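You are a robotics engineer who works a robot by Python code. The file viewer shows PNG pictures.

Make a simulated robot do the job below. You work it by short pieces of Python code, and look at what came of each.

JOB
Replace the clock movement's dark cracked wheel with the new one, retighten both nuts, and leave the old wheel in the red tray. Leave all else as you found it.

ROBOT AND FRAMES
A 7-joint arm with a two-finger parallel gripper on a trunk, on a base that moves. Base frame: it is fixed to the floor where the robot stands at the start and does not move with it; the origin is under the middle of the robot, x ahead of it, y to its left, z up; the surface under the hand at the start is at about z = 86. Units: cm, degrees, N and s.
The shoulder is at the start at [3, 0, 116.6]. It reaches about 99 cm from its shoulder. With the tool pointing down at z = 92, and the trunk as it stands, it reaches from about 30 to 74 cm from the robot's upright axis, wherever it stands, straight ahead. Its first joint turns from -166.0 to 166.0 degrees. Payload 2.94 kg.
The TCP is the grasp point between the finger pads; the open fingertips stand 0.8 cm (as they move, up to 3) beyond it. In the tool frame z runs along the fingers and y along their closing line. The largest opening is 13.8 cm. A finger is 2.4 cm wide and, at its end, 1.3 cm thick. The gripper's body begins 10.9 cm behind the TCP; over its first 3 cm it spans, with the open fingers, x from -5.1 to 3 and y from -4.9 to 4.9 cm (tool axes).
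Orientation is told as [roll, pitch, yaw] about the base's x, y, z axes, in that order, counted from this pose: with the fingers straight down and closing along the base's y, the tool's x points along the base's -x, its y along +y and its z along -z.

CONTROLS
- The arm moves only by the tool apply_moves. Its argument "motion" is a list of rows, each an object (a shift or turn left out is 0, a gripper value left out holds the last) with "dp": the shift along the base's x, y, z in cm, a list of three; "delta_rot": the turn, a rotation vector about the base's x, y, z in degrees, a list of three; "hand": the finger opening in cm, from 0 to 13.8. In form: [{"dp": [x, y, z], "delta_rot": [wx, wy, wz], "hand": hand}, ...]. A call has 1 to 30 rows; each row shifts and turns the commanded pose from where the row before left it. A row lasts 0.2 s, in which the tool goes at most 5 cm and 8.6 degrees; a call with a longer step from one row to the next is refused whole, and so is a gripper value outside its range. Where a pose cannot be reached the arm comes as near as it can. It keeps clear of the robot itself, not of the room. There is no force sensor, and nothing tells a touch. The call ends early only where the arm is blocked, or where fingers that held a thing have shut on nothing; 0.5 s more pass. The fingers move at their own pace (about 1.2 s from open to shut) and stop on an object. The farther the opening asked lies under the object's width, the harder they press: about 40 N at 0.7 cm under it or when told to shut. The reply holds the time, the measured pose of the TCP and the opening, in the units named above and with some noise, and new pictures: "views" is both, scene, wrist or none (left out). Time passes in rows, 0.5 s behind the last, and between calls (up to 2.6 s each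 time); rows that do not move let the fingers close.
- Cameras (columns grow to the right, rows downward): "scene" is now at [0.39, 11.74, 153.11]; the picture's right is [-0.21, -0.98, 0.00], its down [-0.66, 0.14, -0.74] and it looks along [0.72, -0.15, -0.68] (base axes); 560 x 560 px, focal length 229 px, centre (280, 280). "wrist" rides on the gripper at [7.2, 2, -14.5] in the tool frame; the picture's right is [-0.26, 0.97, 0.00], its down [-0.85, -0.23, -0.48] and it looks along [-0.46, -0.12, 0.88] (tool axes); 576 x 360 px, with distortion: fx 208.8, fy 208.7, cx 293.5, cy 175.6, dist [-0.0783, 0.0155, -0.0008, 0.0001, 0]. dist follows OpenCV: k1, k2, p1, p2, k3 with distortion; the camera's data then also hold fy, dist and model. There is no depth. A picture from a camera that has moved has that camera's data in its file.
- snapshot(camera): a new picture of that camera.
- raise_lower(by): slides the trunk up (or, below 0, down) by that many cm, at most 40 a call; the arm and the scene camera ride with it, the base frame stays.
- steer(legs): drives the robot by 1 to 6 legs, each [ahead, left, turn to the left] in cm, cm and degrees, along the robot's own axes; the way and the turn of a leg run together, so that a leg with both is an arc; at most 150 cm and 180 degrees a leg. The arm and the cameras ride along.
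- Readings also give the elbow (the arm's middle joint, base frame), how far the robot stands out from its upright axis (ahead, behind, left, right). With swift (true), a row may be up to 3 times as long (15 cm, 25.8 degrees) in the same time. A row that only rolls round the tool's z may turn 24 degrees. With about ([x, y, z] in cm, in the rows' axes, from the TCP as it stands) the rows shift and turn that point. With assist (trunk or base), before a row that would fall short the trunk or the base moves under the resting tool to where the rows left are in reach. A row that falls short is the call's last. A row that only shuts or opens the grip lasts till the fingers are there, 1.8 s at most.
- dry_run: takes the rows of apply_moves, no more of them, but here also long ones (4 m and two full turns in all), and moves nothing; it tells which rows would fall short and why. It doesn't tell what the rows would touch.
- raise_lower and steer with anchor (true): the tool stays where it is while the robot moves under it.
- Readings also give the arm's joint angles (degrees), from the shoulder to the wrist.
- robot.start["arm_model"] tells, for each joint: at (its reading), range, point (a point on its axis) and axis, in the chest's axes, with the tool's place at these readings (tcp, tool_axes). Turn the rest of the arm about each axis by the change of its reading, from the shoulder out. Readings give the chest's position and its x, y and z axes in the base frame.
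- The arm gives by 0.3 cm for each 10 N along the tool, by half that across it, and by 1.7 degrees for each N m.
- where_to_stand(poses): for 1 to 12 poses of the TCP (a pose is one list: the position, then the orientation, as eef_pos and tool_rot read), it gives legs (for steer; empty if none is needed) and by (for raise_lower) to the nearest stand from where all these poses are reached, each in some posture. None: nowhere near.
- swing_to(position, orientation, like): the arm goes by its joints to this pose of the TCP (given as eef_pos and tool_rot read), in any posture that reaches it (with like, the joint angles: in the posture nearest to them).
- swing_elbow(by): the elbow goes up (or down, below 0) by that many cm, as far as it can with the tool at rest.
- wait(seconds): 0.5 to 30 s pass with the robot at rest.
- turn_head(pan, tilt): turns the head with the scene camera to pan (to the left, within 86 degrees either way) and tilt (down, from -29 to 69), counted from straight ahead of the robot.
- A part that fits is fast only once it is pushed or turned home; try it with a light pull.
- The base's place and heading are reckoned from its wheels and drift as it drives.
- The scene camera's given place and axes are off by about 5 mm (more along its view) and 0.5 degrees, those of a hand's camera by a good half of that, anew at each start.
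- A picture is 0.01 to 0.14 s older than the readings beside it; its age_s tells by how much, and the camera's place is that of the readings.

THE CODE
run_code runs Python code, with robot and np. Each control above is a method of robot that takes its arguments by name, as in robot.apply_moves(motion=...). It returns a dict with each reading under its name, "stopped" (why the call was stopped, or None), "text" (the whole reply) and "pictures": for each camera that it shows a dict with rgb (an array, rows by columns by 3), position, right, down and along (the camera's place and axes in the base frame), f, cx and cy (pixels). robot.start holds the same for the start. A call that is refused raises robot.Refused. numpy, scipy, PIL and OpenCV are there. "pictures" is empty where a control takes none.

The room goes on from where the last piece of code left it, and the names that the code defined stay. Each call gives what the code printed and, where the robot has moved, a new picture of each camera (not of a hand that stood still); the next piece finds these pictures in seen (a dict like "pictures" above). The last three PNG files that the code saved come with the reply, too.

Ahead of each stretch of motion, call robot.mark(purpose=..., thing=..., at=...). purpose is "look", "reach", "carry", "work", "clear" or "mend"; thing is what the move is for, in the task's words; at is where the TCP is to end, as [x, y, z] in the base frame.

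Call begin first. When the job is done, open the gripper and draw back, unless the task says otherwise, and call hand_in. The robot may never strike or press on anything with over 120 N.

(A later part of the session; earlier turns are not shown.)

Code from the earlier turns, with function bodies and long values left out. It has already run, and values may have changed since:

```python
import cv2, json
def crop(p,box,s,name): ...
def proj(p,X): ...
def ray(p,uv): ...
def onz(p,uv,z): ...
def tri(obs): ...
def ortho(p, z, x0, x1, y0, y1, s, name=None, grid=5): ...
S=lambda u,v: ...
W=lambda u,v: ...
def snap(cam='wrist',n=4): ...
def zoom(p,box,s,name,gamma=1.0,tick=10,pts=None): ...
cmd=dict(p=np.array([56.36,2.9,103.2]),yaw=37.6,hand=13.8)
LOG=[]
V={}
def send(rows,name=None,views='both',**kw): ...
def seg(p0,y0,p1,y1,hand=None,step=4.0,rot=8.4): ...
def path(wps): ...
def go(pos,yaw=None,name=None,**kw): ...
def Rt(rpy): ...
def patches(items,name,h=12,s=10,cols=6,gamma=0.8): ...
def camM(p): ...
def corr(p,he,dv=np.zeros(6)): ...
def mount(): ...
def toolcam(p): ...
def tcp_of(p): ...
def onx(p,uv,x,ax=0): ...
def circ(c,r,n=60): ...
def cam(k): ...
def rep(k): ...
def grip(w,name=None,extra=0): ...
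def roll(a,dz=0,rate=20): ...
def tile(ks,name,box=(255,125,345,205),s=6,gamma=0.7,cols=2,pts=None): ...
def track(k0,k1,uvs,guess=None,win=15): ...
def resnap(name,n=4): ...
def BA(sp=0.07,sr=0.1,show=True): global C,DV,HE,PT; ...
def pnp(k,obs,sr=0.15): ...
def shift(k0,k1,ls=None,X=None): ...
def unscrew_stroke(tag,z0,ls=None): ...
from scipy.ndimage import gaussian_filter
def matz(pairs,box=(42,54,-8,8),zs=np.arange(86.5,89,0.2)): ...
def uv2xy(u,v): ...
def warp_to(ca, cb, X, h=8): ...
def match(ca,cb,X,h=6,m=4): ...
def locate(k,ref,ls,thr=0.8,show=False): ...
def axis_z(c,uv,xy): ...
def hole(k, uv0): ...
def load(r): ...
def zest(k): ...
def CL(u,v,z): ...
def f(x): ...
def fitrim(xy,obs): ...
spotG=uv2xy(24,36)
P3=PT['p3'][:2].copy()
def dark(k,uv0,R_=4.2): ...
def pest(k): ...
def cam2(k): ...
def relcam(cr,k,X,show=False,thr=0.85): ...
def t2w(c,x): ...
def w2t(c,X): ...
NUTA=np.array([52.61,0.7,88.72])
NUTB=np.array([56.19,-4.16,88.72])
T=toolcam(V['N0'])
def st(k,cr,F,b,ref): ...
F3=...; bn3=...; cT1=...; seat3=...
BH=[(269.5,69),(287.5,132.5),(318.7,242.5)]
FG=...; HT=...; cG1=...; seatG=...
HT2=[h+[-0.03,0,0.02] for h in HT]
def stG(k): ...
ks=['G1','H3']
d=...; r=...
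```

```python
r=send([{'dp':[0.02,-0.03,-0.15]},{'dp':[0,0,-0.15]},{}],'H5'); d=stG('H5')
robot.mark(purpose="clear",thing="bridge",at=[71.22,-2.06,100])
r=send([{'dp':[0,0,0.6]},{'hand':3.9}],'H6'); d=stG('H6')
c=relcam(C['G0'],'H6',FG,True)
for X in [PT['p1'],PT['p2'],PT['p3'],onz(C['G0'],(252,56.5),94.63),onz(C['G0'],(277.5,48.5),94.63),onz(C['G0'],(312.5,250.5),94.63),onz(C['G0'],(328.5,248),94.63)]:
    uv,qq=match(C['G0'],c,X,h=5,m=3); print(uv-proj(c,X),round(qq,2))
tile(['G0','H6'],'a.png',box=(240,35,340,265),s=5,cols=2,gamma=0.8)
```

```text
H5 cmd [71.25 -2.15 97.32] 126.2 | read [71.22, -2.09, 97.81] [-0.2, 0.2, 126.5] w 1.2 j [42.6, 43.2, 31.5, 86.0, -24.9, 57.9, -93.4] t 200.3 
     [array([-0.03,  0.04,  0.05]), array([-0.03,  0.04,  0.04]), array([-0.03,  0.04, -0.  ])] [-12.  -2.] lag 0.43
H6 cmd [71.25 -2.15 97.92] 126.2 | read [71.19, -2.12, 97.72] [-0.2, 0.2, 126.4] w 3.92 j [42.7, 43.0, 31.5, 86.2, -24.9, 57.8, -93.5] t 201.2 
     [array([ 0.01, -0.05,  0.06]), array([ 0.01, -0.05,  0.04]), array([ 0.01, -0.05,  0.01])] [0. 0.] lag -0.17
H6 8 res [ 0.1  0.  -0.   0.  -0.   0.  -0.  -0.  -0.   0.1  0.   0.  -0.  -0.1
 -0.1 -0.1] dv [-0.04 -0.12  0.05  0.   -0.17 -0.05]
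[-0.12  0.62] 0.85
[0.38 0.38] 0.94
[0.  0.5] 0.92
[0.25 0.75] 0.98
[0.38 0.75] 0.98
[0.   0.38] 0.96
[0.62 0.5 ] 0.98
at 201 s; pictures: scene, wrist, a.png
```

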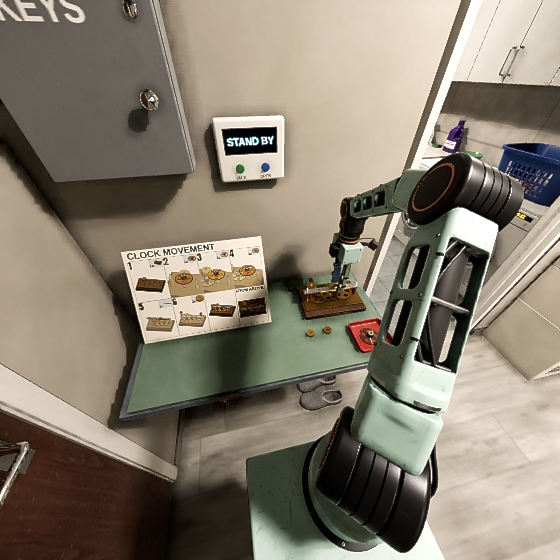

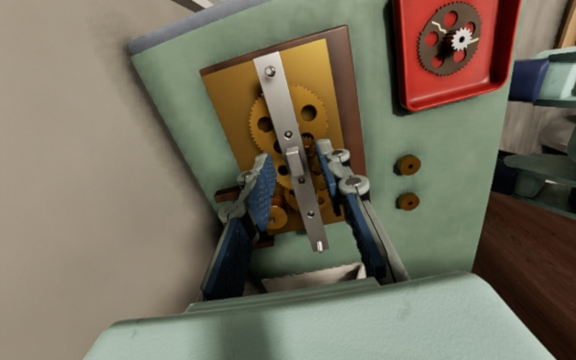

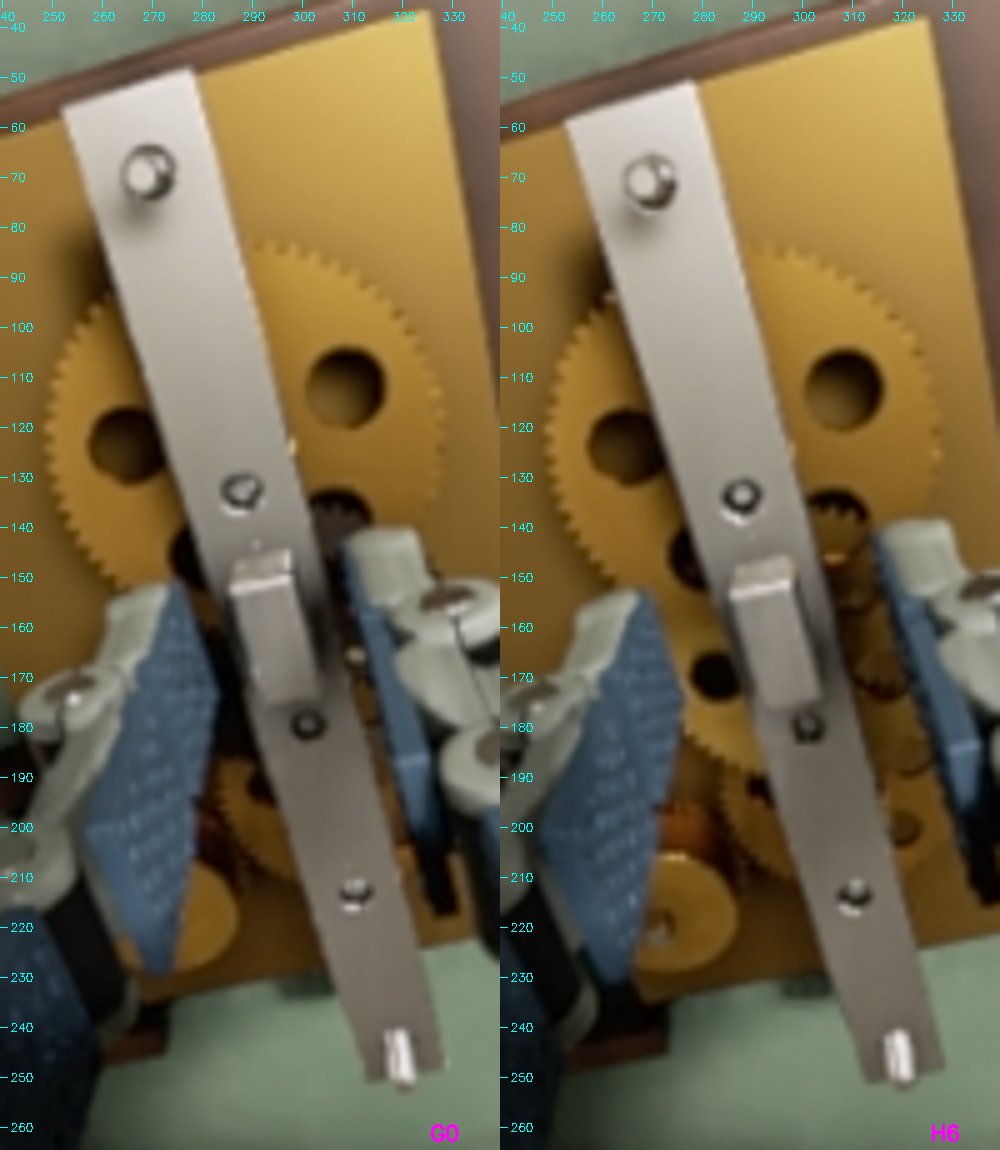

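```python
robot.mark(purpose="reach",thing="second nut",at=[56.19,-4.16,90.35])
q=np.array([56.22,-4.2])
r=send(path([(np.r_[cmd['p'][:2],99.8],None,dict(step=1.0)),([*uv2xy(41.5,50),99],None,dict(step=3.2)),([*uv2xy(37.4,43),94],None,dict(step=3.2)),([*q,91.8],127,dict(step=1.2)),([*q,90.55],None,dict(step=0.35))])+[{}],'K0'); print(load(r),zest('K0'))
uv,_=hole('K0',(294.5,163.5)); print(uv,onx(T,uv,zest('K0')-88.74,2))
zoom(V['K0'],(255,125,335,200),9,'a.png',0.7,5)
```

```text
K0 cmd [56.22 -4.2  90.55] 127.0 | read [56.17, -4.11, 90.39] [0.2, 0.1, 126.9] w 3.98 j [43.6, 32.9, 29.4, 120.8, -29.2, 33.5, -82.4] t 204.5 
[0. 0.] 90.44730468795935
[294.71 163.87] [-0.06 -0.    1.71]
at 205 s; pictures: scene, wrist, a.png
```

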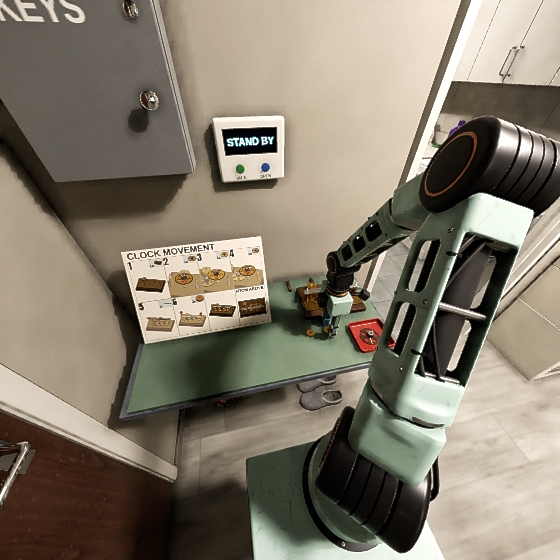

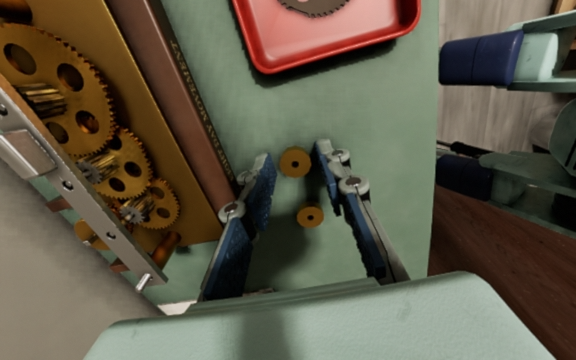

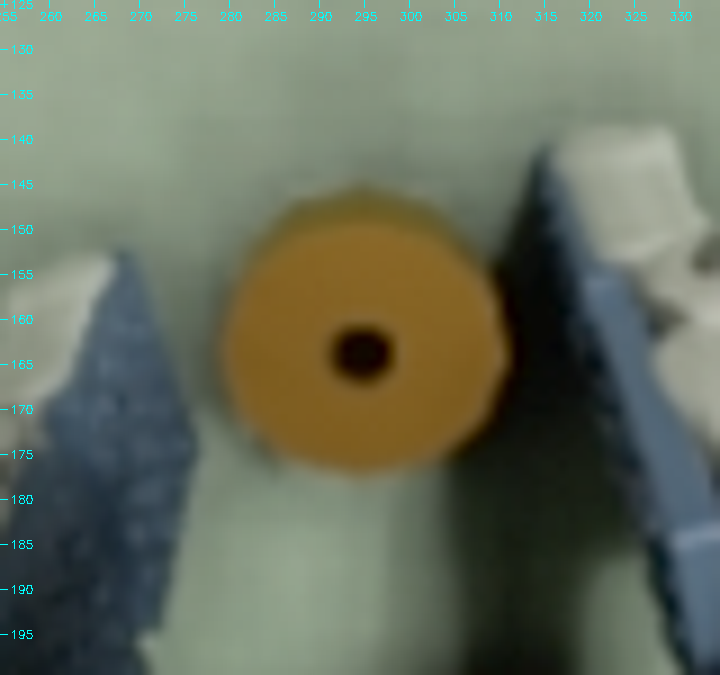

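```python
r=send([{'dp':[-0.02,0.03,-0.1]},{'hand':1.8}],'K1'); print(load(r),zest('K1'),hole('K1',(294.5,163.8)))
zn=zest('K1')-88.74
if 2.4<r['width']<2.9:
    robot.mark(purpose="carry",thing="second nut",at=[75.7,-8.17,98.1])
    q=np.array([75.72,-8.17])
    r=send(path([(cmd['p']+[0,0,2.4],None,dict(step=1.2)),([*uv2xy(40,44.5),97],143.5),([*uv2xy(49,52),100.8],180),([*q,100.6],205),([*q,99.65],None,dict(step=0.32))])+[{}],'K2'); print(load(r),zest('K2'),hole('K2',(294.5,163.8)))
    FB=[PT[l] for l in ['gBR','gBL','cFL','sA','bar','p1','p2']]+[np.array([51.56,15.05,87.82]),onz(C['B0'],(296,223),89.5),onz(C['B0'],(326,259),89.5)]
    for k in ['B1e','B2e','B3e','B92','K2']:
        c=relcam(C['B0'],k,FB,True); uv,_=hole(k,(294.5,163.8))
        zt={'B1e':96.12,'B2e':96.22,'B3e':96.32}.get(k)
        if zt: print('    ',onz(c,uv,zt),w2t(c,onz(c,uv,zt)))
        else: b=onx(T,uv,zn,2); print('    ',b,t2w(c,b),t2w(c,b+[0,0,1.4]))
    print('B0 stud',onz(C['B0'],(294.45,150.8),96.02))
    tile(['B92','K2'],'a.png',box=(250,110,340,200),s=6,cols=2,gamma=0.55)
```

```text
K1 cmd [56.2  -4.17 90.45] 127.0 | read [56.16, -4.15, 90.17] [0.3, 0.1, 127.3] w 2.6 j [43.6, 33.0, 29.4, 120.9, -29.4, 33.3, -82.6] t 205.8 
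[0. 0.] 90.23223952468402 (array([294.68, 164.62]), np.float64(3.0871909718541706))
K2 cmd [75.72 -8.17 99.65] 205.0 | read [75.72, -8.3, 99.45] [0.1, 0.1, -155.1] w 2.6 j [56.7, 51.9, 48.9, 77.1, -39.6, 68.6, -171.7] t 209.4 
[1. 0.] 99.47780703387478 (array([294.57, 164.49]), np.float64(2.9369262010874158))
B1e 5 res [ 0.   0.   0.3  0.2 -0.4 -0.   0.1 -0.1 -0.1  0. ] dv [ 0.05  0.    0.05 -0.01  0.11  0.01]
     [75.7  -8.19 96.12] [ 0.   -0.02  1.79]
B2e 7 res [-0.   0.1  0.  -0.  -0.2 -0.   0.  -0.4  0.2  0.1 -0.3 -0.1  1.7  0.4] dv [ 0.07 -0.02  0.11 -0.13  0.13 -0.02]
     [75.72 -8.19 96.22] [-0.02 -0.01  1.8 ]
B3e 6 res [ 0.   0.1  0.1 -0.1 -0.5  0.1  0.  -0.2 -0.2 -0.1  1.8  0.3] dv [ 0.03  0.1   0.08 -0.11 -0.    0.16]
     [75.69 -8.18 96.32] [-0.08 -0.02  1.75]
B92 7 res [ 0.   0.  -0.   0.  -0.   0.1 -0.  -0.1 -0.  -0.  -0.  -0.2  0.6  0.1] dv [ 0.05 -0.03  0.13 -0.06  0.14  0.18]
     [0.   0.01 1.49] [75.73 -8.2  97.95] [75.73 -8.21 96.55]
K2 6 res [-0.1  0.   0.1 -0.  -0.3 -0.1  0.6  0.  -0.2 -0.1  0.2  0.1] dv [0.05 0.04 0.2  0.02 0.07 0.19]
     [-0.01 -0.01  1.49] [75.74 -8.25 98.19] [75.74 -8.25 96.79]
B0 stud [75.71 -8.17 96.02]
at 209 s; pictures: scene, wrist, a.png
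```

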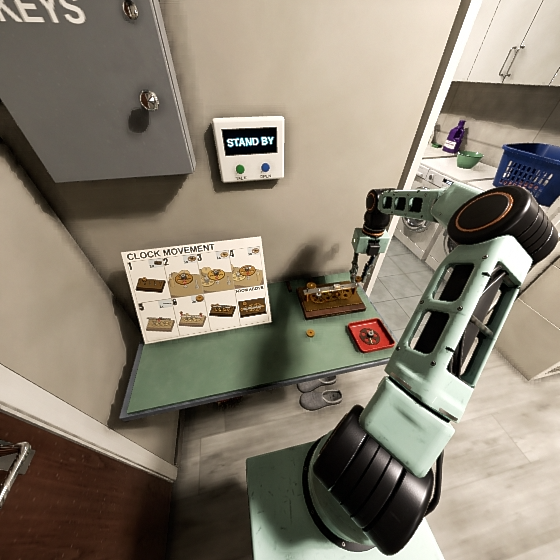

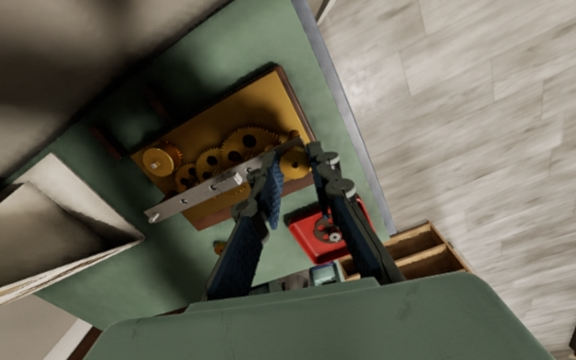

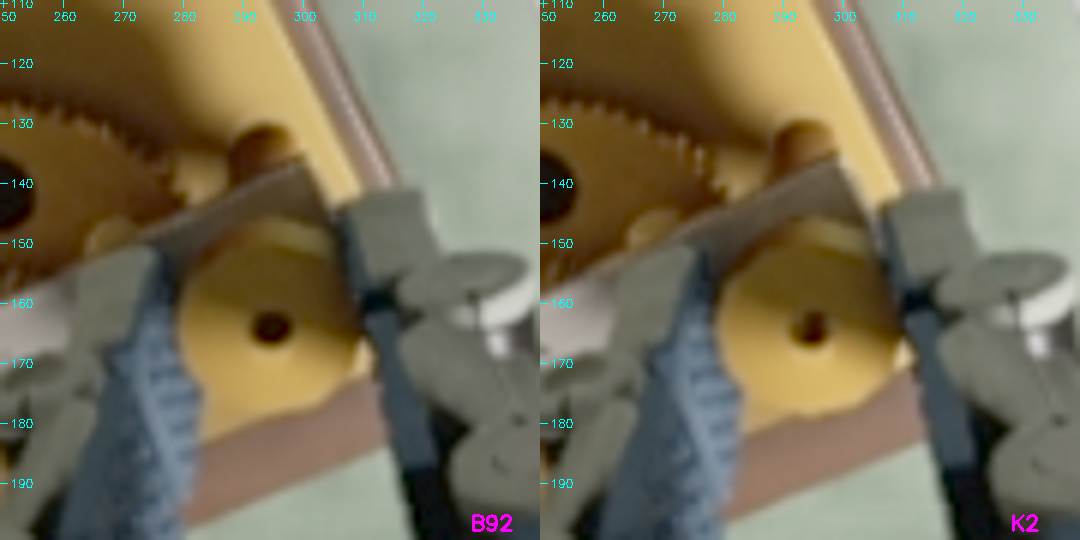

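```python
def stN(k,cr,F,zn):
    c=relcam(cr,k,F); uv,_=hole(k,(294.5,163.8)); b=onx(T,uv,zn,2); X=t2w(c,b); lag=zest(k)-V[k]['e']['cp'][2]
    print('    nut top',X,'uv',uv,'load',load(V[k]['e']['r']),'lag %.2f'%lag); return X,lag
r=send([{'dp':[-0.035,0.065,-0.2]},{'dp':[0,0,-0.2]}]+[{'dp':[0,0,-0.12]}]*6+[{}],'K3'); X,lag=stN('K3',C['B0'],FB,zn); ks=['K2','K3']
if X[2]<97.2:
    r=send([{'dp':[0,0,-0.13]}]*5+[{}],'K4'); X,lag=stN('K4',C['B0'],FB,zn); ks.append('K4')
tile(ks,'a.png',box=(265,125,325,190),s=7.5,cols=3,gamma=0.55)
```

```text
K3 cmd [75.69 -8.11 98.53] 205.0 | read [75.69, -8.17, 98.31] [0.1, 0.0, -154.7] w 2.6 j [56.5, 52.7, 48.4, 77.7, -40.2, 67.2, -171.7] t 211.3 
    nut top [75.75 -8.16 96.96] uv [294.69 164.33] load [1. 0.] lag -0.17
K4 cmd [75.69 -8.11 97.88] 205.0 | read [75.64, -8.16, 97.98] [0.2, 0.0, -154.7] w 2.6 j [56.3, 53.0, 48.1, 77.8, -40.5, 66.8, -171.5] t 212.6 
    nut top [75.8  -8.15 96.61] uv [294.62 164.31] load [-3. -3.] lag 0.11
at 213 s; pictures: scene, wrist, a.png
```

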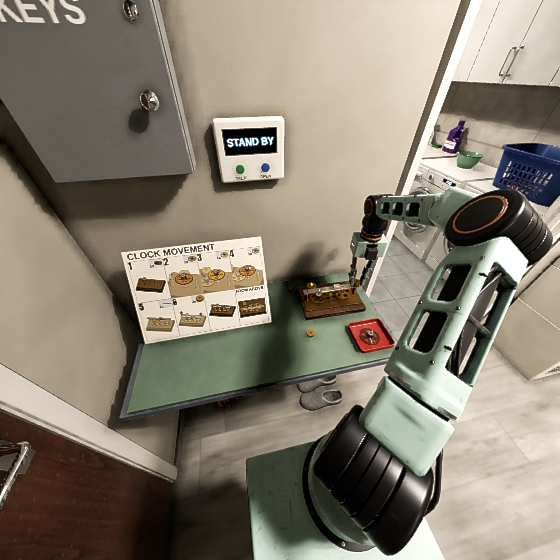

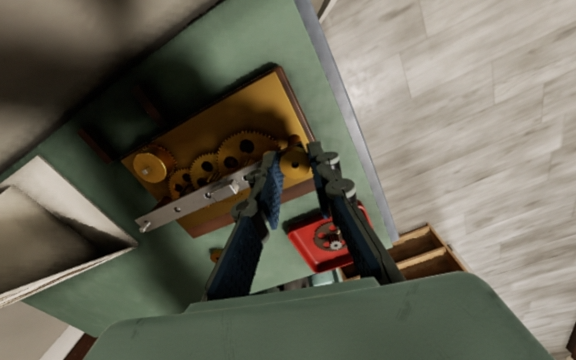

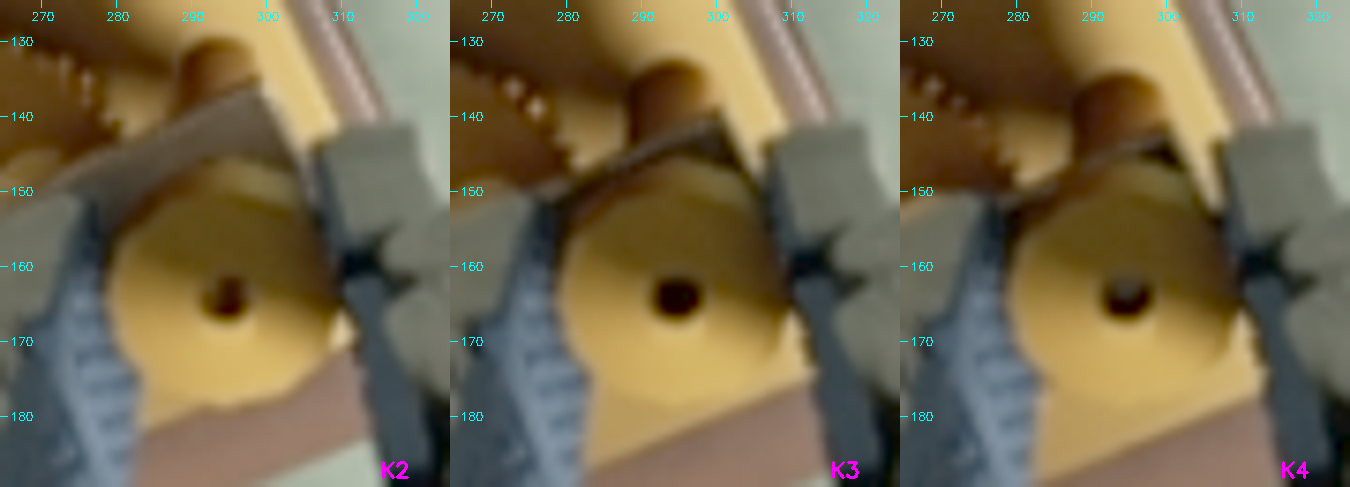

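```python
robot.mark(purpose="work",thing="second nut",at=[75.7,-8.17,97.7])
r=send([{'dp':[-0.01,-0.02,0],'delta_rot':[0,0,-8]}]+roll(-32,rate=16)+roll(-160,0,24)+roll(-190,-0.08,24),'K5'); print(load(r),zest('K5'),hole('K5',(294.5,163.8)))
r=send([{'dp':[0,0,0.22]}]*2+[{}],'K5p'); print(load(r),zest('K5p'),hole('K5p',(294.5,163.8)))
shift('K5','K5p',['gBR','gBL','cFL','sA','bar','p1'])
tile(['B4s','K5','K5p'],'a.png',box=(270,138,320,188),s=9,cols=3,gamma=0.55)
```

```text
K5 cmd [75.68 -8.12 97.8 ] -185.0 | read [75.64, -8.26, 97.83] [0.0, 0.1, 175.0] w 2.6 j [4.4, 50.1, -40.8, 78.0, 33.8, 64.1, 173.1] t 217.1 
[-3. -2.] 97.83445904197774 (array([294.63, 164.52]), np.float64(3.3311959246329317))
K5p cmd [75.68 -8.12 98.24] -185.0 | read [75.64, -8.26, 97.84] [0.0, 0.1, 175.0] w 2.6 j [4.4, 50.0, -40.9, 78.1, 33.8, 64.1, 173.1] t 217.7 
[5. 1.] 97.83791272029917 (array([294.6 , 164.57]), np.float64(3.3412800195143078))
   tip moved [-0.   -0.02  0.  ] rot [ 0.09 -0.03 -0.08] rms 0.34
at 218 s; pictures: scene, wrist, a.png
```

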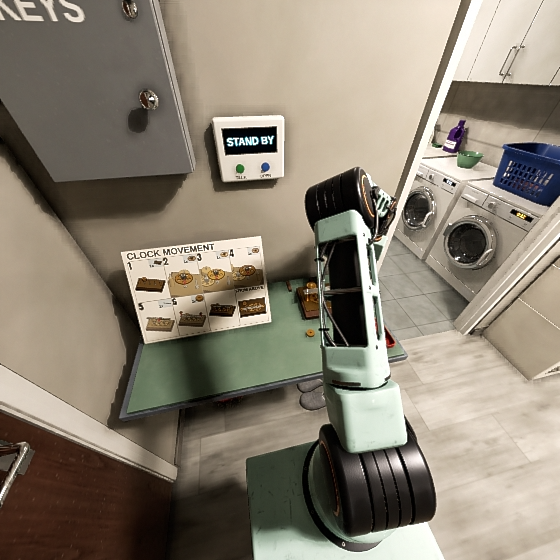

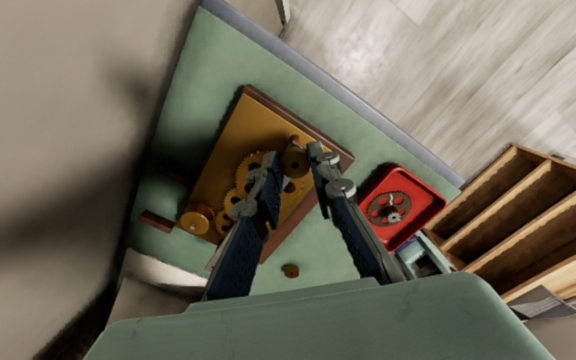

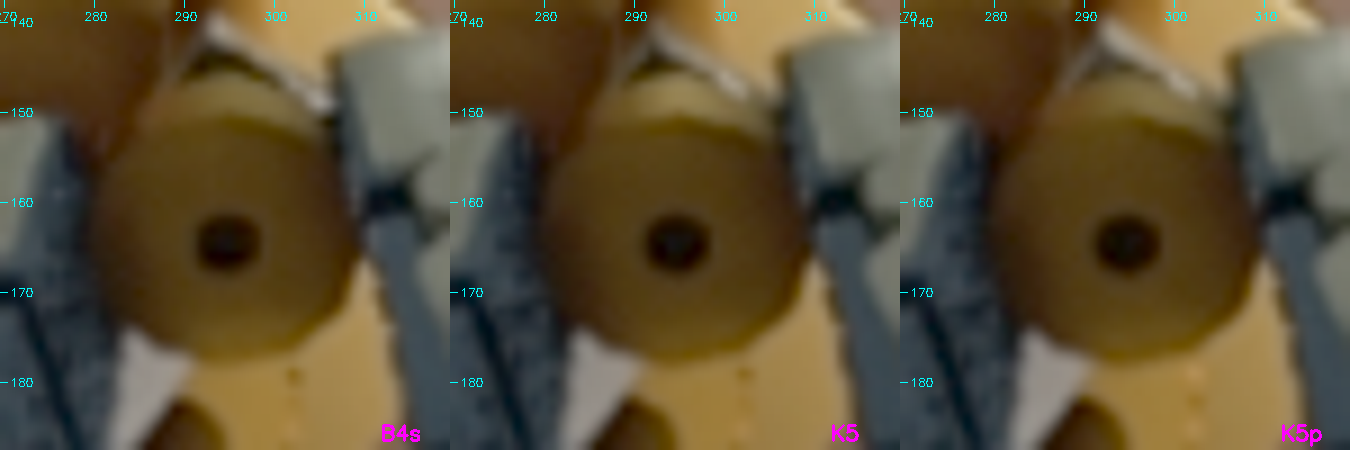

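```python
def yawlag(k):
    e=V[k]['e']; w=lambda a:(a+180)%360-180
    return np.array([w(e['r']['tool_rot'][2]-e['cyaw']),w(tcp_of(V[k])[1][2]-e['cyaw'])])
def info(k): print('    load',load(V[k]['e']['r']),'z %.2f'%zest(k),'yawlag',yawlag(k),'hole',hole(k,(294.5,163.5))[0])
def screw_stroke(tag,z0,a,back=390):
    r=send([{'dp':[0,0,float(z0-cmd['p'][2])],'hand':3.7},{}]+roll(back,rate=24)+[{},{'hand':1.8}],tag+'s'); info(tag+'s')
    if r['stopped'] or not 2.4<r['width']<2.9: return False
    h=min(168,a-56); r=send(roll(-h,0,24)+roll(-(a-h),-0.1*a/390,24),tag+'e'); info(tag+'e')
    return not r['stopped'] and yawlag(tag+'e').mean()<0.6
ks=[]
for tag,z0,a in (('K6',97.95,390),('K7',97.85,390),('K8',97.77,210)):
    ok=screw_stroke(tag,z0,a); ks+=[tag+'s',tag+'e']
    if not ok: break
tile([k for k in ks if k in V],'a.png',box=(270,138,320,188),s=9,cols=3,gamma=0.55)
```

```text
K6s cmd [75.68 -8.12 97.95] 205.0 | read [75.52, -8.14, 97.76] [0.2, 0.0, -154.9] w 2.6 j [54.9, 51.5, 45.0, 78.2, -37.7, 65.5, -172.7] t 223.1 
    load [ 0. -1.] z 97.80 yawlag [0.1  0.07] hole [294.42 163.63]
K6e cmd [75.68 -8.12 97.85] -185.0 | read [75.48, -8.21, 97.68] [0.2, 0.2, 174.7] w 2.6 j [3.9, 50.3, -41.5, 78.3, 34.4, 64.0, 173.1] t 226.9 
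    load [-4. -1.] z 97.67 yawlag [-0.3  -0.24] hole [294.35 163.84]
K7s cmd [75.68 -8.12 97.85] 205.0 | read [75.73, -8.13, 97.6] [0.0, 0.2, -154.9] w 2.6 j [54.8, 51.7, 44.7, 78.0, -37.4, 65.2, -173.1] t 232.7 
    load [ 4. -2.] z 97.60 yawlag [0.1  0.16] hole [294.75 164.85]
K7e cmd [75.68 -8.12 97.75] -185.0 | read [75.69, -8.15, 97.54] [-0.1, 0.3, 174.5] w 2.6 j [3.9, 50.5, -41.6, 78.4, 34.9, 63.7, 172.9] t 236.7 
    load [ 5. -1.] z 97.51 yawlag [-0.5  -0.59] hole [294.67 165.02]
K8s cmd [75.68 -8.12 97.77] 205.0 | read [75.54, -8.1, 97.39] [0.0, -0.1, -155.1] w 2.6 j [54.8, 51.8, 44.5, 78.2, -37.4, 65.2, -172.8] t 242.4 
    load [ 3. -1.] z 97.50 yawlag [-0.1  -0.12] hole [294.56 164.12]
K8e cmd [75.68 -8.12 97.72] -5.0 | read [75.69, -8.24, 97.42] [0.0, -0.2, -5.1] w 2.6 j [27.9, 43.6, -1.2, 78.1, 1.0, 58.0, 13.4] t 244.8 
    load [5. 1.] z 97.46 yawlag [-0.1  -0.03] hole [294.4  164.15]
at 245 s; pictures: scene, wrist, a.png
```

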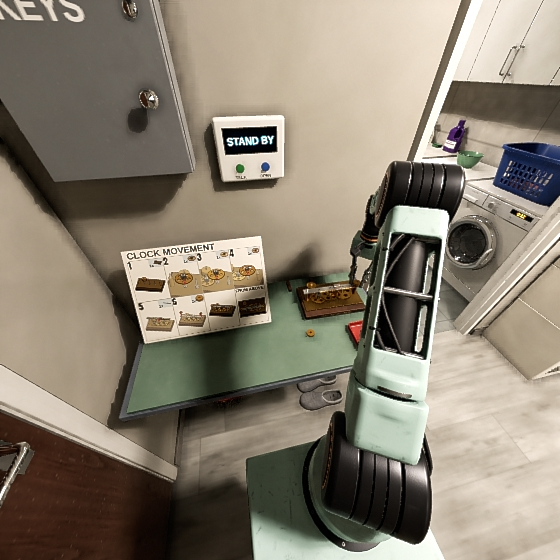

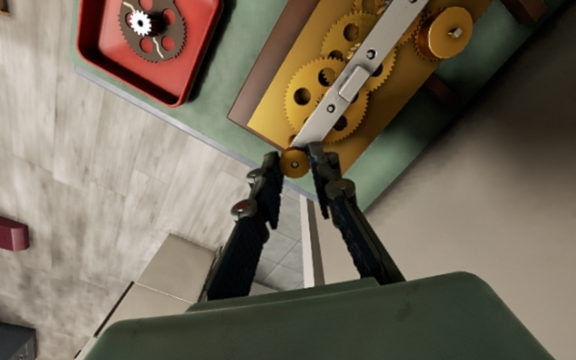

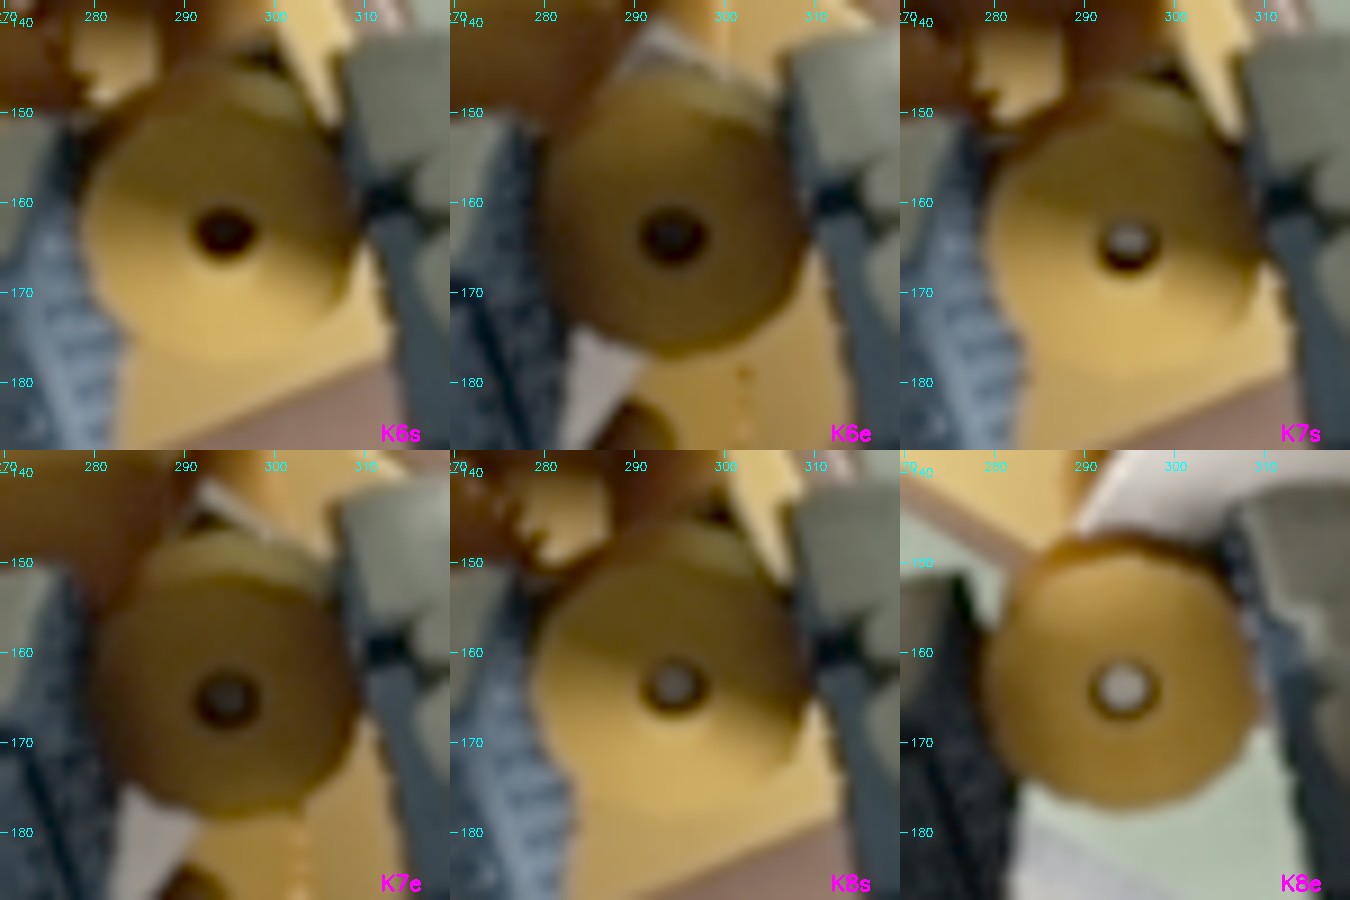

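```python
def snug(tag,ymin,step=15,thr=0.7):
    ks=[]; i=0; w0=LOG[-1]['r']['width']
    while cmd['yaw']-step>=ymin-0.01:
        k='%s%d'%(tag,i); r=send([{'delta_rot':[0,0,-step/2]}]*2,k); info(k); ks.append(k); i+=1
        if r['stopped'] or yawlag(k).mean()>thr or abs(r['width']-w0)>0.05: break
    return ks
ks=snug('K9_',-185)
tile((['K8e']+ks)[-6:],'a.png',box=(270,138,320,188),s=9,cols=3,gamma=0.6)
```

```text
K9_0 cmd [75.68 -8.12 97.72] -20.0 | read [75.68, -8.26, 97.42] [0.1, -0.1, -19.9] w 2.6 j [25.8, 43.7, -4.6, 78.3, 3.8, 58.0, 26.5] t 245.6 
    load [7. 1.] z 97.46 yawlag [0.1  0.01] hole [294.35 164.22]
K9_1 cmd [75.68 -8.12 97.72] -35.0 | read [75.67, -8.28, 97.41] [0.2, -0.3, -34.8] w 2.6 j [24.7, 43.7, -6.3, 78.3, 5.0, 57.9, 40.6] t 246.3 
    load [ 7. -1.] z 97.46 yawlag [0.2  0.02] hole [294.39 164.06]
K9_2 cmd [75.68 -8.12 97.72] -50.0 | read [75.65, -8.29, 97.41] [0.1, -0.1, -49.9] w 2.6 j [22.5, 44.0, -9.8, 78.3, 7.8, 58.1, 53.9] t 247.0 
    load [ 4. -1.] z 97.44 yawlag [ 0.1 -0. ] hole [294.31 164.18]
K9_3 cmd [75.68 -8.12 97.72] -65.0 | read [75.7, -8.32, 97.46] [0.2, 0.0, -65.1] w 2.6 j [20.5, 44.3, -13.2, 78.3, 10.8, 58.5, 67.1] t 247.7 
    load [ 5. -3.] z 97.48 yawlag [-0.1 -0.1] hole [299.13 164.52]
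K9_4 cmd [75.68 -8.12 97.72] -80.0 | read [75.68, -8.33, 97.46] [0.3, 0.0, -79.6] w 2.6 j [18.4, 44.7, -16.6, 78.3, 13.5, 58.7, 79.9] t 248.4 
    load [ 3. -3.] z 97.50 yawlag [0.4 0.4] hole [294.48 163.53]
K9_5 cmd [75.68 -8.12 97.72] -95.0 | read [75.66, -8.29, 97.47] [0.1, -0.1, -94.2] w 2.6 j [16.2, 45.2, -20.0, 78.2, 16.2, 59.3, 92.9] t 249.1 
    load [ 3. -2.] z 97.48 yawlag [0.8  0.74] hole [294.6  163.15]
at 249 s; pictures: scene, wrist, a.png
```

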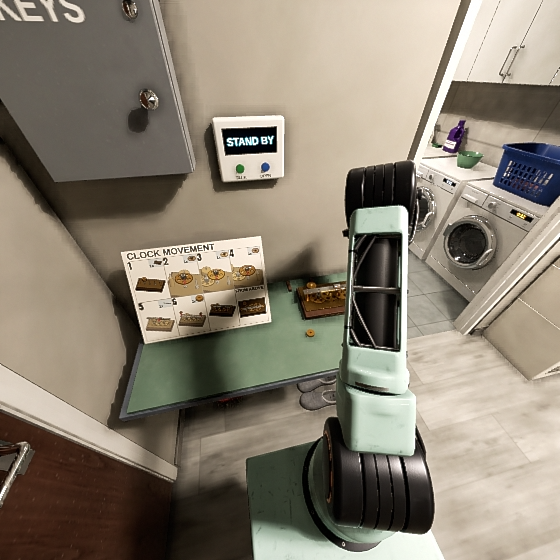

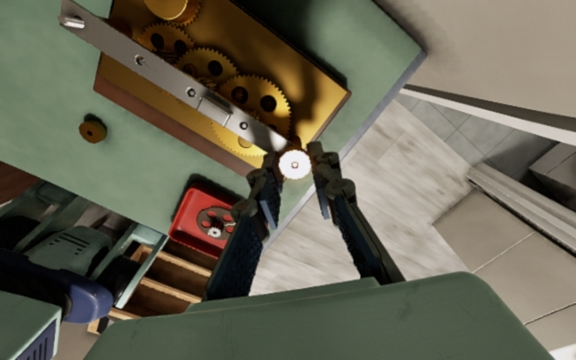

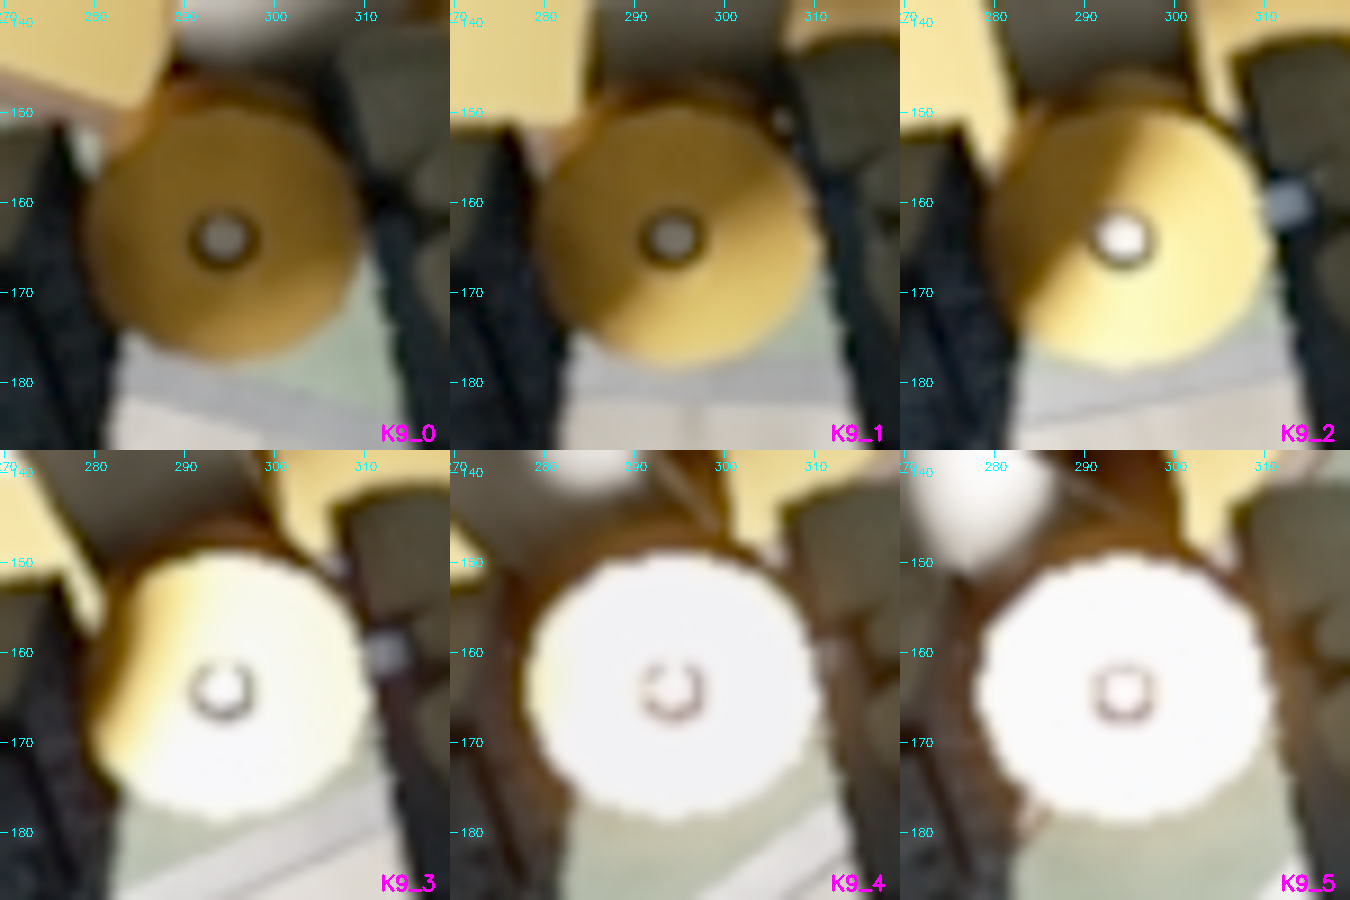

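```python
def phase(k,z=1.48,uv=None):
    c0=onx(T,uv if uv is not None else (294.4,164.15),z,2); a=np.radians(np.arange(0,360,2.5)); rr=np.arange(1.15,1.6,0.01)
    P=c0+np.stack([rr[None]*np.cos(a)[:,None],rr[None]*np.sin(a)[:,None],0*rr[None]*a[:,None]],-1); U=proj(T,P).astype(np.float32)
    im=cv2.remap(V[k]['rgb'].astype(np.float32),U[...,0],U[...,1],cv2.INTER_CUBIC); g=np.linalg.norm(np.gradient(gaussian_filter(im,(0,2,0)),axis=1),axis=2)
    w=g**4; e=(w*rr).sum(1)/w.sum(1); W=np.minimum(g.max(1),np.median(g.max(1)))
    e=np.clip(e-gaussian_filter(e,6,mode='wrap'),-.04,.04); h=(W*e*np.exp(12j*a)).sum()/W.sum()*2
    return round(float(np.degrees(np.angle(h))/12%30),1),round(float(abs(h)),3)
print([(k,phase(k)) for k in ['K8e']+ks])
r=send([{'delta_rot':[0,0,-4]}]*2+[{}],'K10'); info('K10'); print(phase('K10'))
tile(['K9_5','K10'],'a.png',box=(270,138,320,188),s=9,cols=3,gamma=0.6)
```

```text
[('K8e', (21.0, 0.007)), ('K9_0', (17.7, 0.014)), ('K9_1', (14.2, 0.008)), ('K9_2', (17.1, 0.01)), ('K9_3', (17.7, 0.014)), ('K9_4', (16.6, 0.01)), ('K9_5', (12.6, 0.017))]
K10 cmd [75.68 -8.12 97.72] -103.0 | read [75.76, -8.14, 97.49] [0.0, -0.2, -101.9] w 2.64 j [15.1, 45.6, -21.7, 78.0, 17.6, 59.7, 99.8] t 249.7 
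    load [ 4. -2.] z 97.47 yawlag [1.1  1.08] hole [294.63 161.77]
(10.2, 0.013)
at 250 s; pictures: scene, wrist, a.png
```

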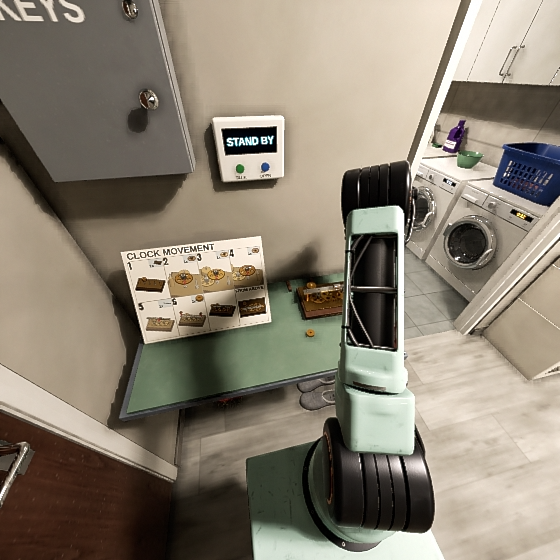

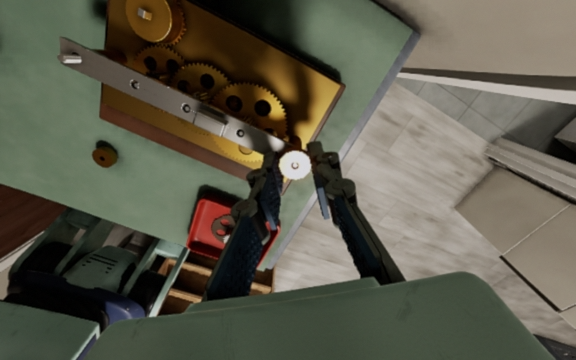

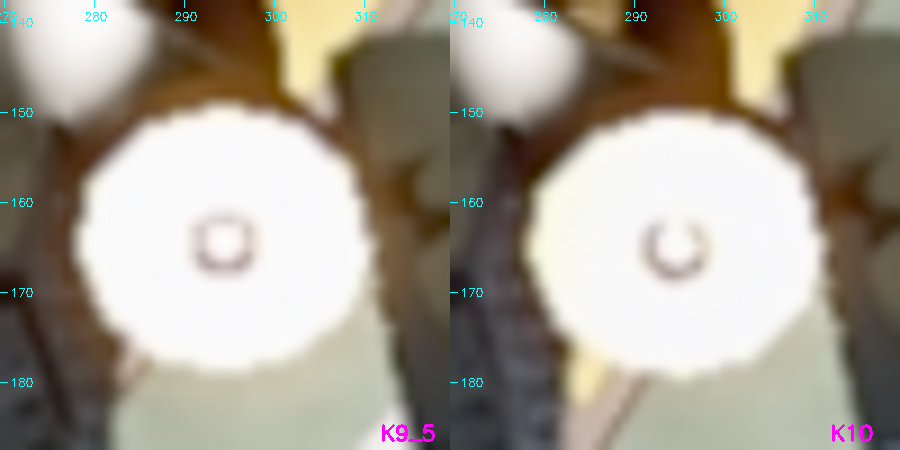

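```python
r=send([{'delta_rot':[0,0,-4]}]*2+[{}],'K11'); info('K11'); print(phase('K11'),phase('K11',uv=(294.6,164.7)),phase('K10',uv=(294.6,164.7)))
tile(['K9_5','K10','K11'],'a.png',box=(270,138,320,188),s=9,cols=3,gamma=0.9)
```

```text
K11 cmd [75.68 -8.12 97.72] -111.0 | read [75.69, -7.96, 97.55] [0.0, -0.1, -110.6] w 2.67 j [14.0, 46.0, -23.6, 77.8, 19.3, 60.2, 107.4] t 251.0 
    load [6. 3.] z 97.50 yawlag [0.4  0.42] hole [296.15 163.02]
(6.5, 0.002) (5.2, 0.008) (10.4, 0.015)
at 251 s; pictures: scene, wrist, a.png
```

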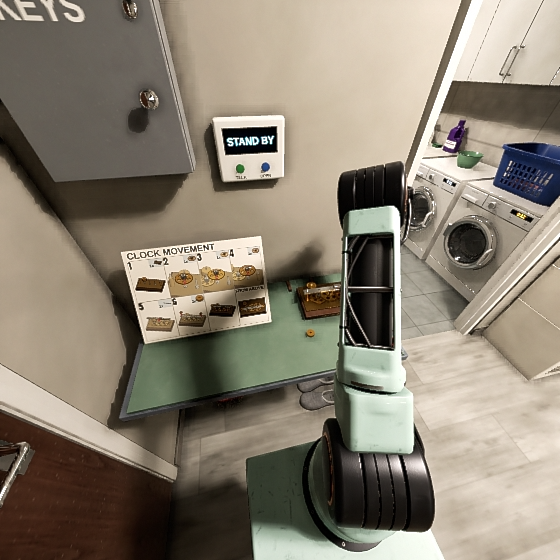

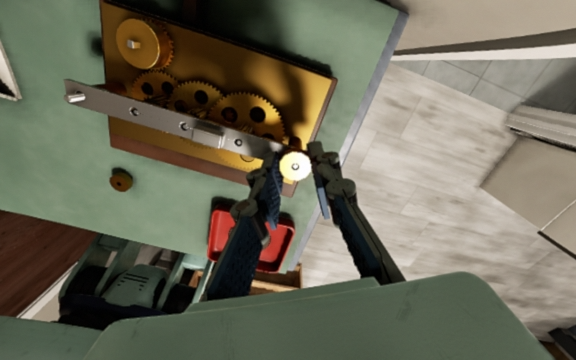

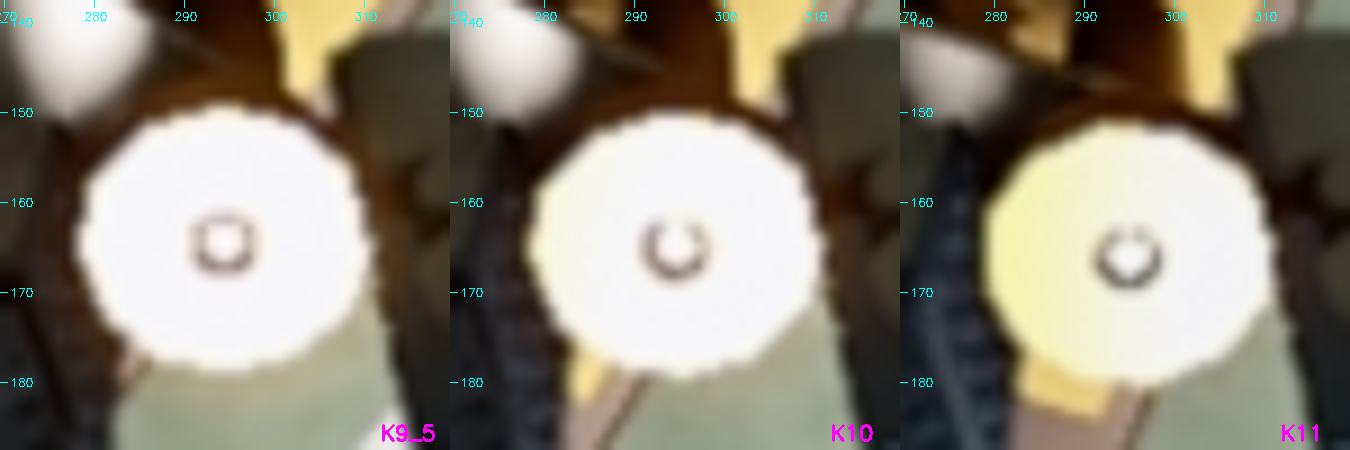

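```python
print(phase('K11',uv=(294.9,166.1)))
robot.mark(purpose="clear",thing="second nut",at=[75.68,-8.12,100.3])
r=send([{'hand':4.0}],'K12'); info('K12')
robot.mark(purpose="reach",thing="first nut",at=[52.61,0.7,90.35])
q=np.array([52.66,0.8])
r=send(path([([75.68,-8.12,100.0],-103,dict(step=1.2)),([*uv2xy(46,51),100.2],-62),([*uv2xy(32.3,43.2),95],13),([*q,91.8],35),([*q,90.5],None,dict(step=0.35))])+[{}],'L0'); print(load(r),zest('L0'))
uv,_=hole('L0',(294.5,163.5)); print(uv,onx(T,uv,zest('L0')-88.74,2),phase('L0',zest('L0')-88.74,uv))
tile(['K12','L0'],'a.png',box=(260,130,330,195),s=8,cols=2,gamma=0.8)
```

```text
(4.4, 0.018)
K12 cmd [75.68 -8.12 97.72] -111.0 | read [75.61, -8.1, 97.54] [-0.1, 0.0, -111.0] w 4.03 j [14.0, 45.9, -23.7, 78.1, 19.4, 60.1, 107.7] t 252.3 
    load [1. 0.] z 97.47 yawlag [-0.   -0.04] hole [296.77 163.39]
L0 cmd [52.66  0.8  90.5 ] 35.0 | read [52.67, 0.75, 90.28] [0.1, 0.1, 34.9] w 4.03 j [17.0, 28.2, 7.6, 123.5, -7.3, 28.8, -1.1] t 257.2 
[1. 0.] 90.35187438548411
[293.82 162.99] [ 0.09 -0.05  1.61] (25.4, 0.012)
at 257 s; pictures: scene, wrist, a.png
```

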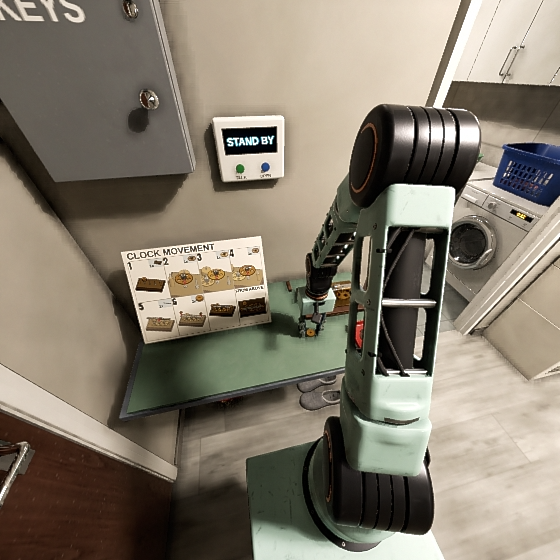

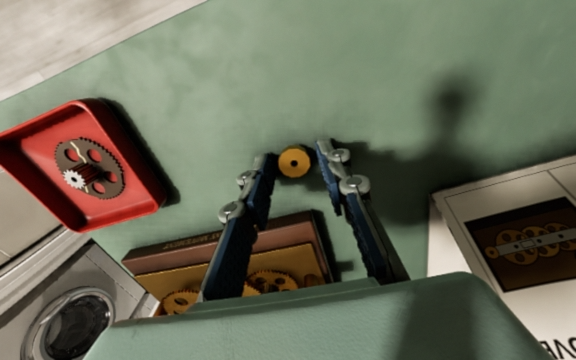

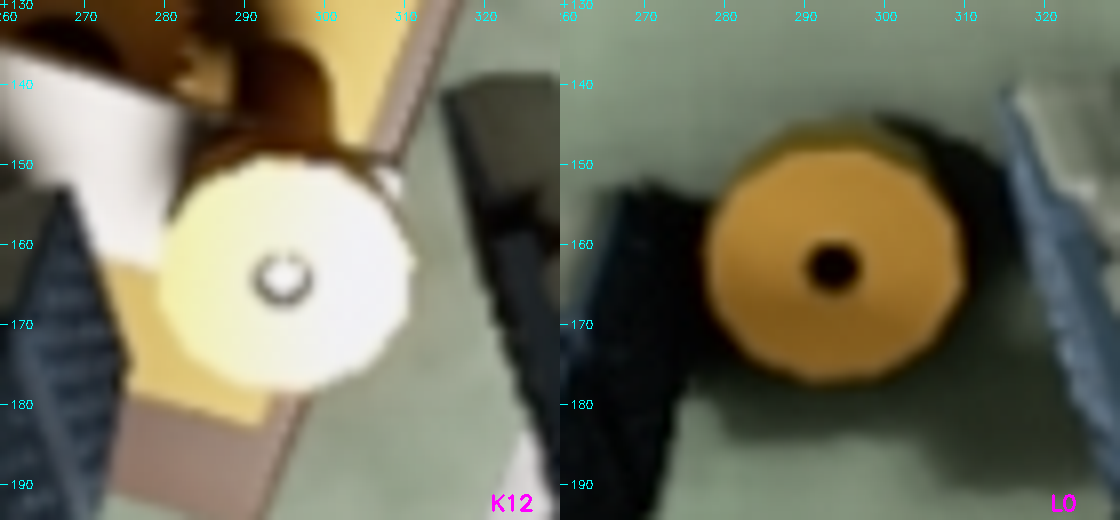

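```python
r=send([{'dp':[-0.02,-0.03,0],'delta_rot':[0,0,6.6]}]*3+[{},{'hand':1.8}],'L1'); uv,_=hole('L1',(294.5,163.8)); zn=(zest('L1')+zest('L0'))/2-88.74; print(load(r),zest('L1'),uv,phase('L1',zn,uv))
if 2.4<r['width']<2.9:
    robot.mark(purpose="carry",thing="first nut",at=[64.55,7.01,98.1])
    q=np.array([64.54,7.03])
    r=send(path([(cmd['p']+[0,0,1.0],None),([*uv2xy(31.2,43.5),95.5],96),([*uv2xy(32.4,51.5),100.6],163),([*q,100.6],215),([*q,99.65],None,dict(step=0.32))])+[{}],'L2'); print(load(r),zest('L2'))
    FA=[PT[l] for l in ['p1','p2','p3','nB','bar','gBL','gBR','cFL','cFR']]+[np.array([51.56,15.05,87.82]),onz(C['a8'],(237,80),88.6),onz(C['a8'],(215,30),88.6),onz(C['a8'],(402,198),89.5)]
    for k,zt in [('a8',96.14),('b2',96.24),('A3e',96.34),('A4e',96.44)]:
        c=relcam(C['a8'],k,FA); uv,_=hole(k,(294.5,162)); print('    ',k,onz(c,uv,zt),w2t(c,onz(c,uv,zt)))
    FA2=FA[3:]; relcam(C['a8'],'L2',FA2,True); X,lag=stN('L2',C['a8'],FA2,zn)
    tile(['A5e','L2'],'a.png',box=(250,110,340,200),s=6,cols=2,gamma=0.55)
```

```text
L1 cmd [52.6   0.71 90.5 ] 54.8 | read [52.55, 0.6, 90.29] [0.0, 0.1, 54.6] w 2.6 j [21.1, 28.7, 12.3, 123.7, -12.1, 28.9, -16.5] t 259.4 
[0. 0.] 90.25947050230198 [294.6  164.63] (14.9, 0.013)
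L2 cmd [64.54  7.03 99.65] 215.0 | read [64.55, 6.95, 99.43] [0.2, 0.1, -144.9] w 2.6 j [45.2, 44.8, 52.1, 92.7, -39.2, 62.2, -159.5] t 264.7 
[1. 0.] 99.48984358497788
     a8 [64.58  7.01 96.14] [0.06 0.01 1.86]
     b2 [64.59  7.01 96.24] [0.05 0.01 1.79]
     A3e [64.59  7.01 96.34] [0.11 0.01 1.75]
     A4e [64.59  7.01 96.44] [0.03 0.01 1.81]
L2 10 res [ 0.2  0.1  0.   0.  -0.1 -0.1 -0.1 -0.1 -0.2 -0.3 -0.2 -0.   0.4  0.2
 -0.1 -0.3  0.3  0.2  0.1  0.1] dv [ 0.03  0.07 -0.03 -0.09  0.01  0.1 ]
    nut top [64.56  7.03 97.9 ] uv [294.75 164.38] load [1. 0.] lag -0.16
at 265 s; pictures: scene, wrist, a.png
```

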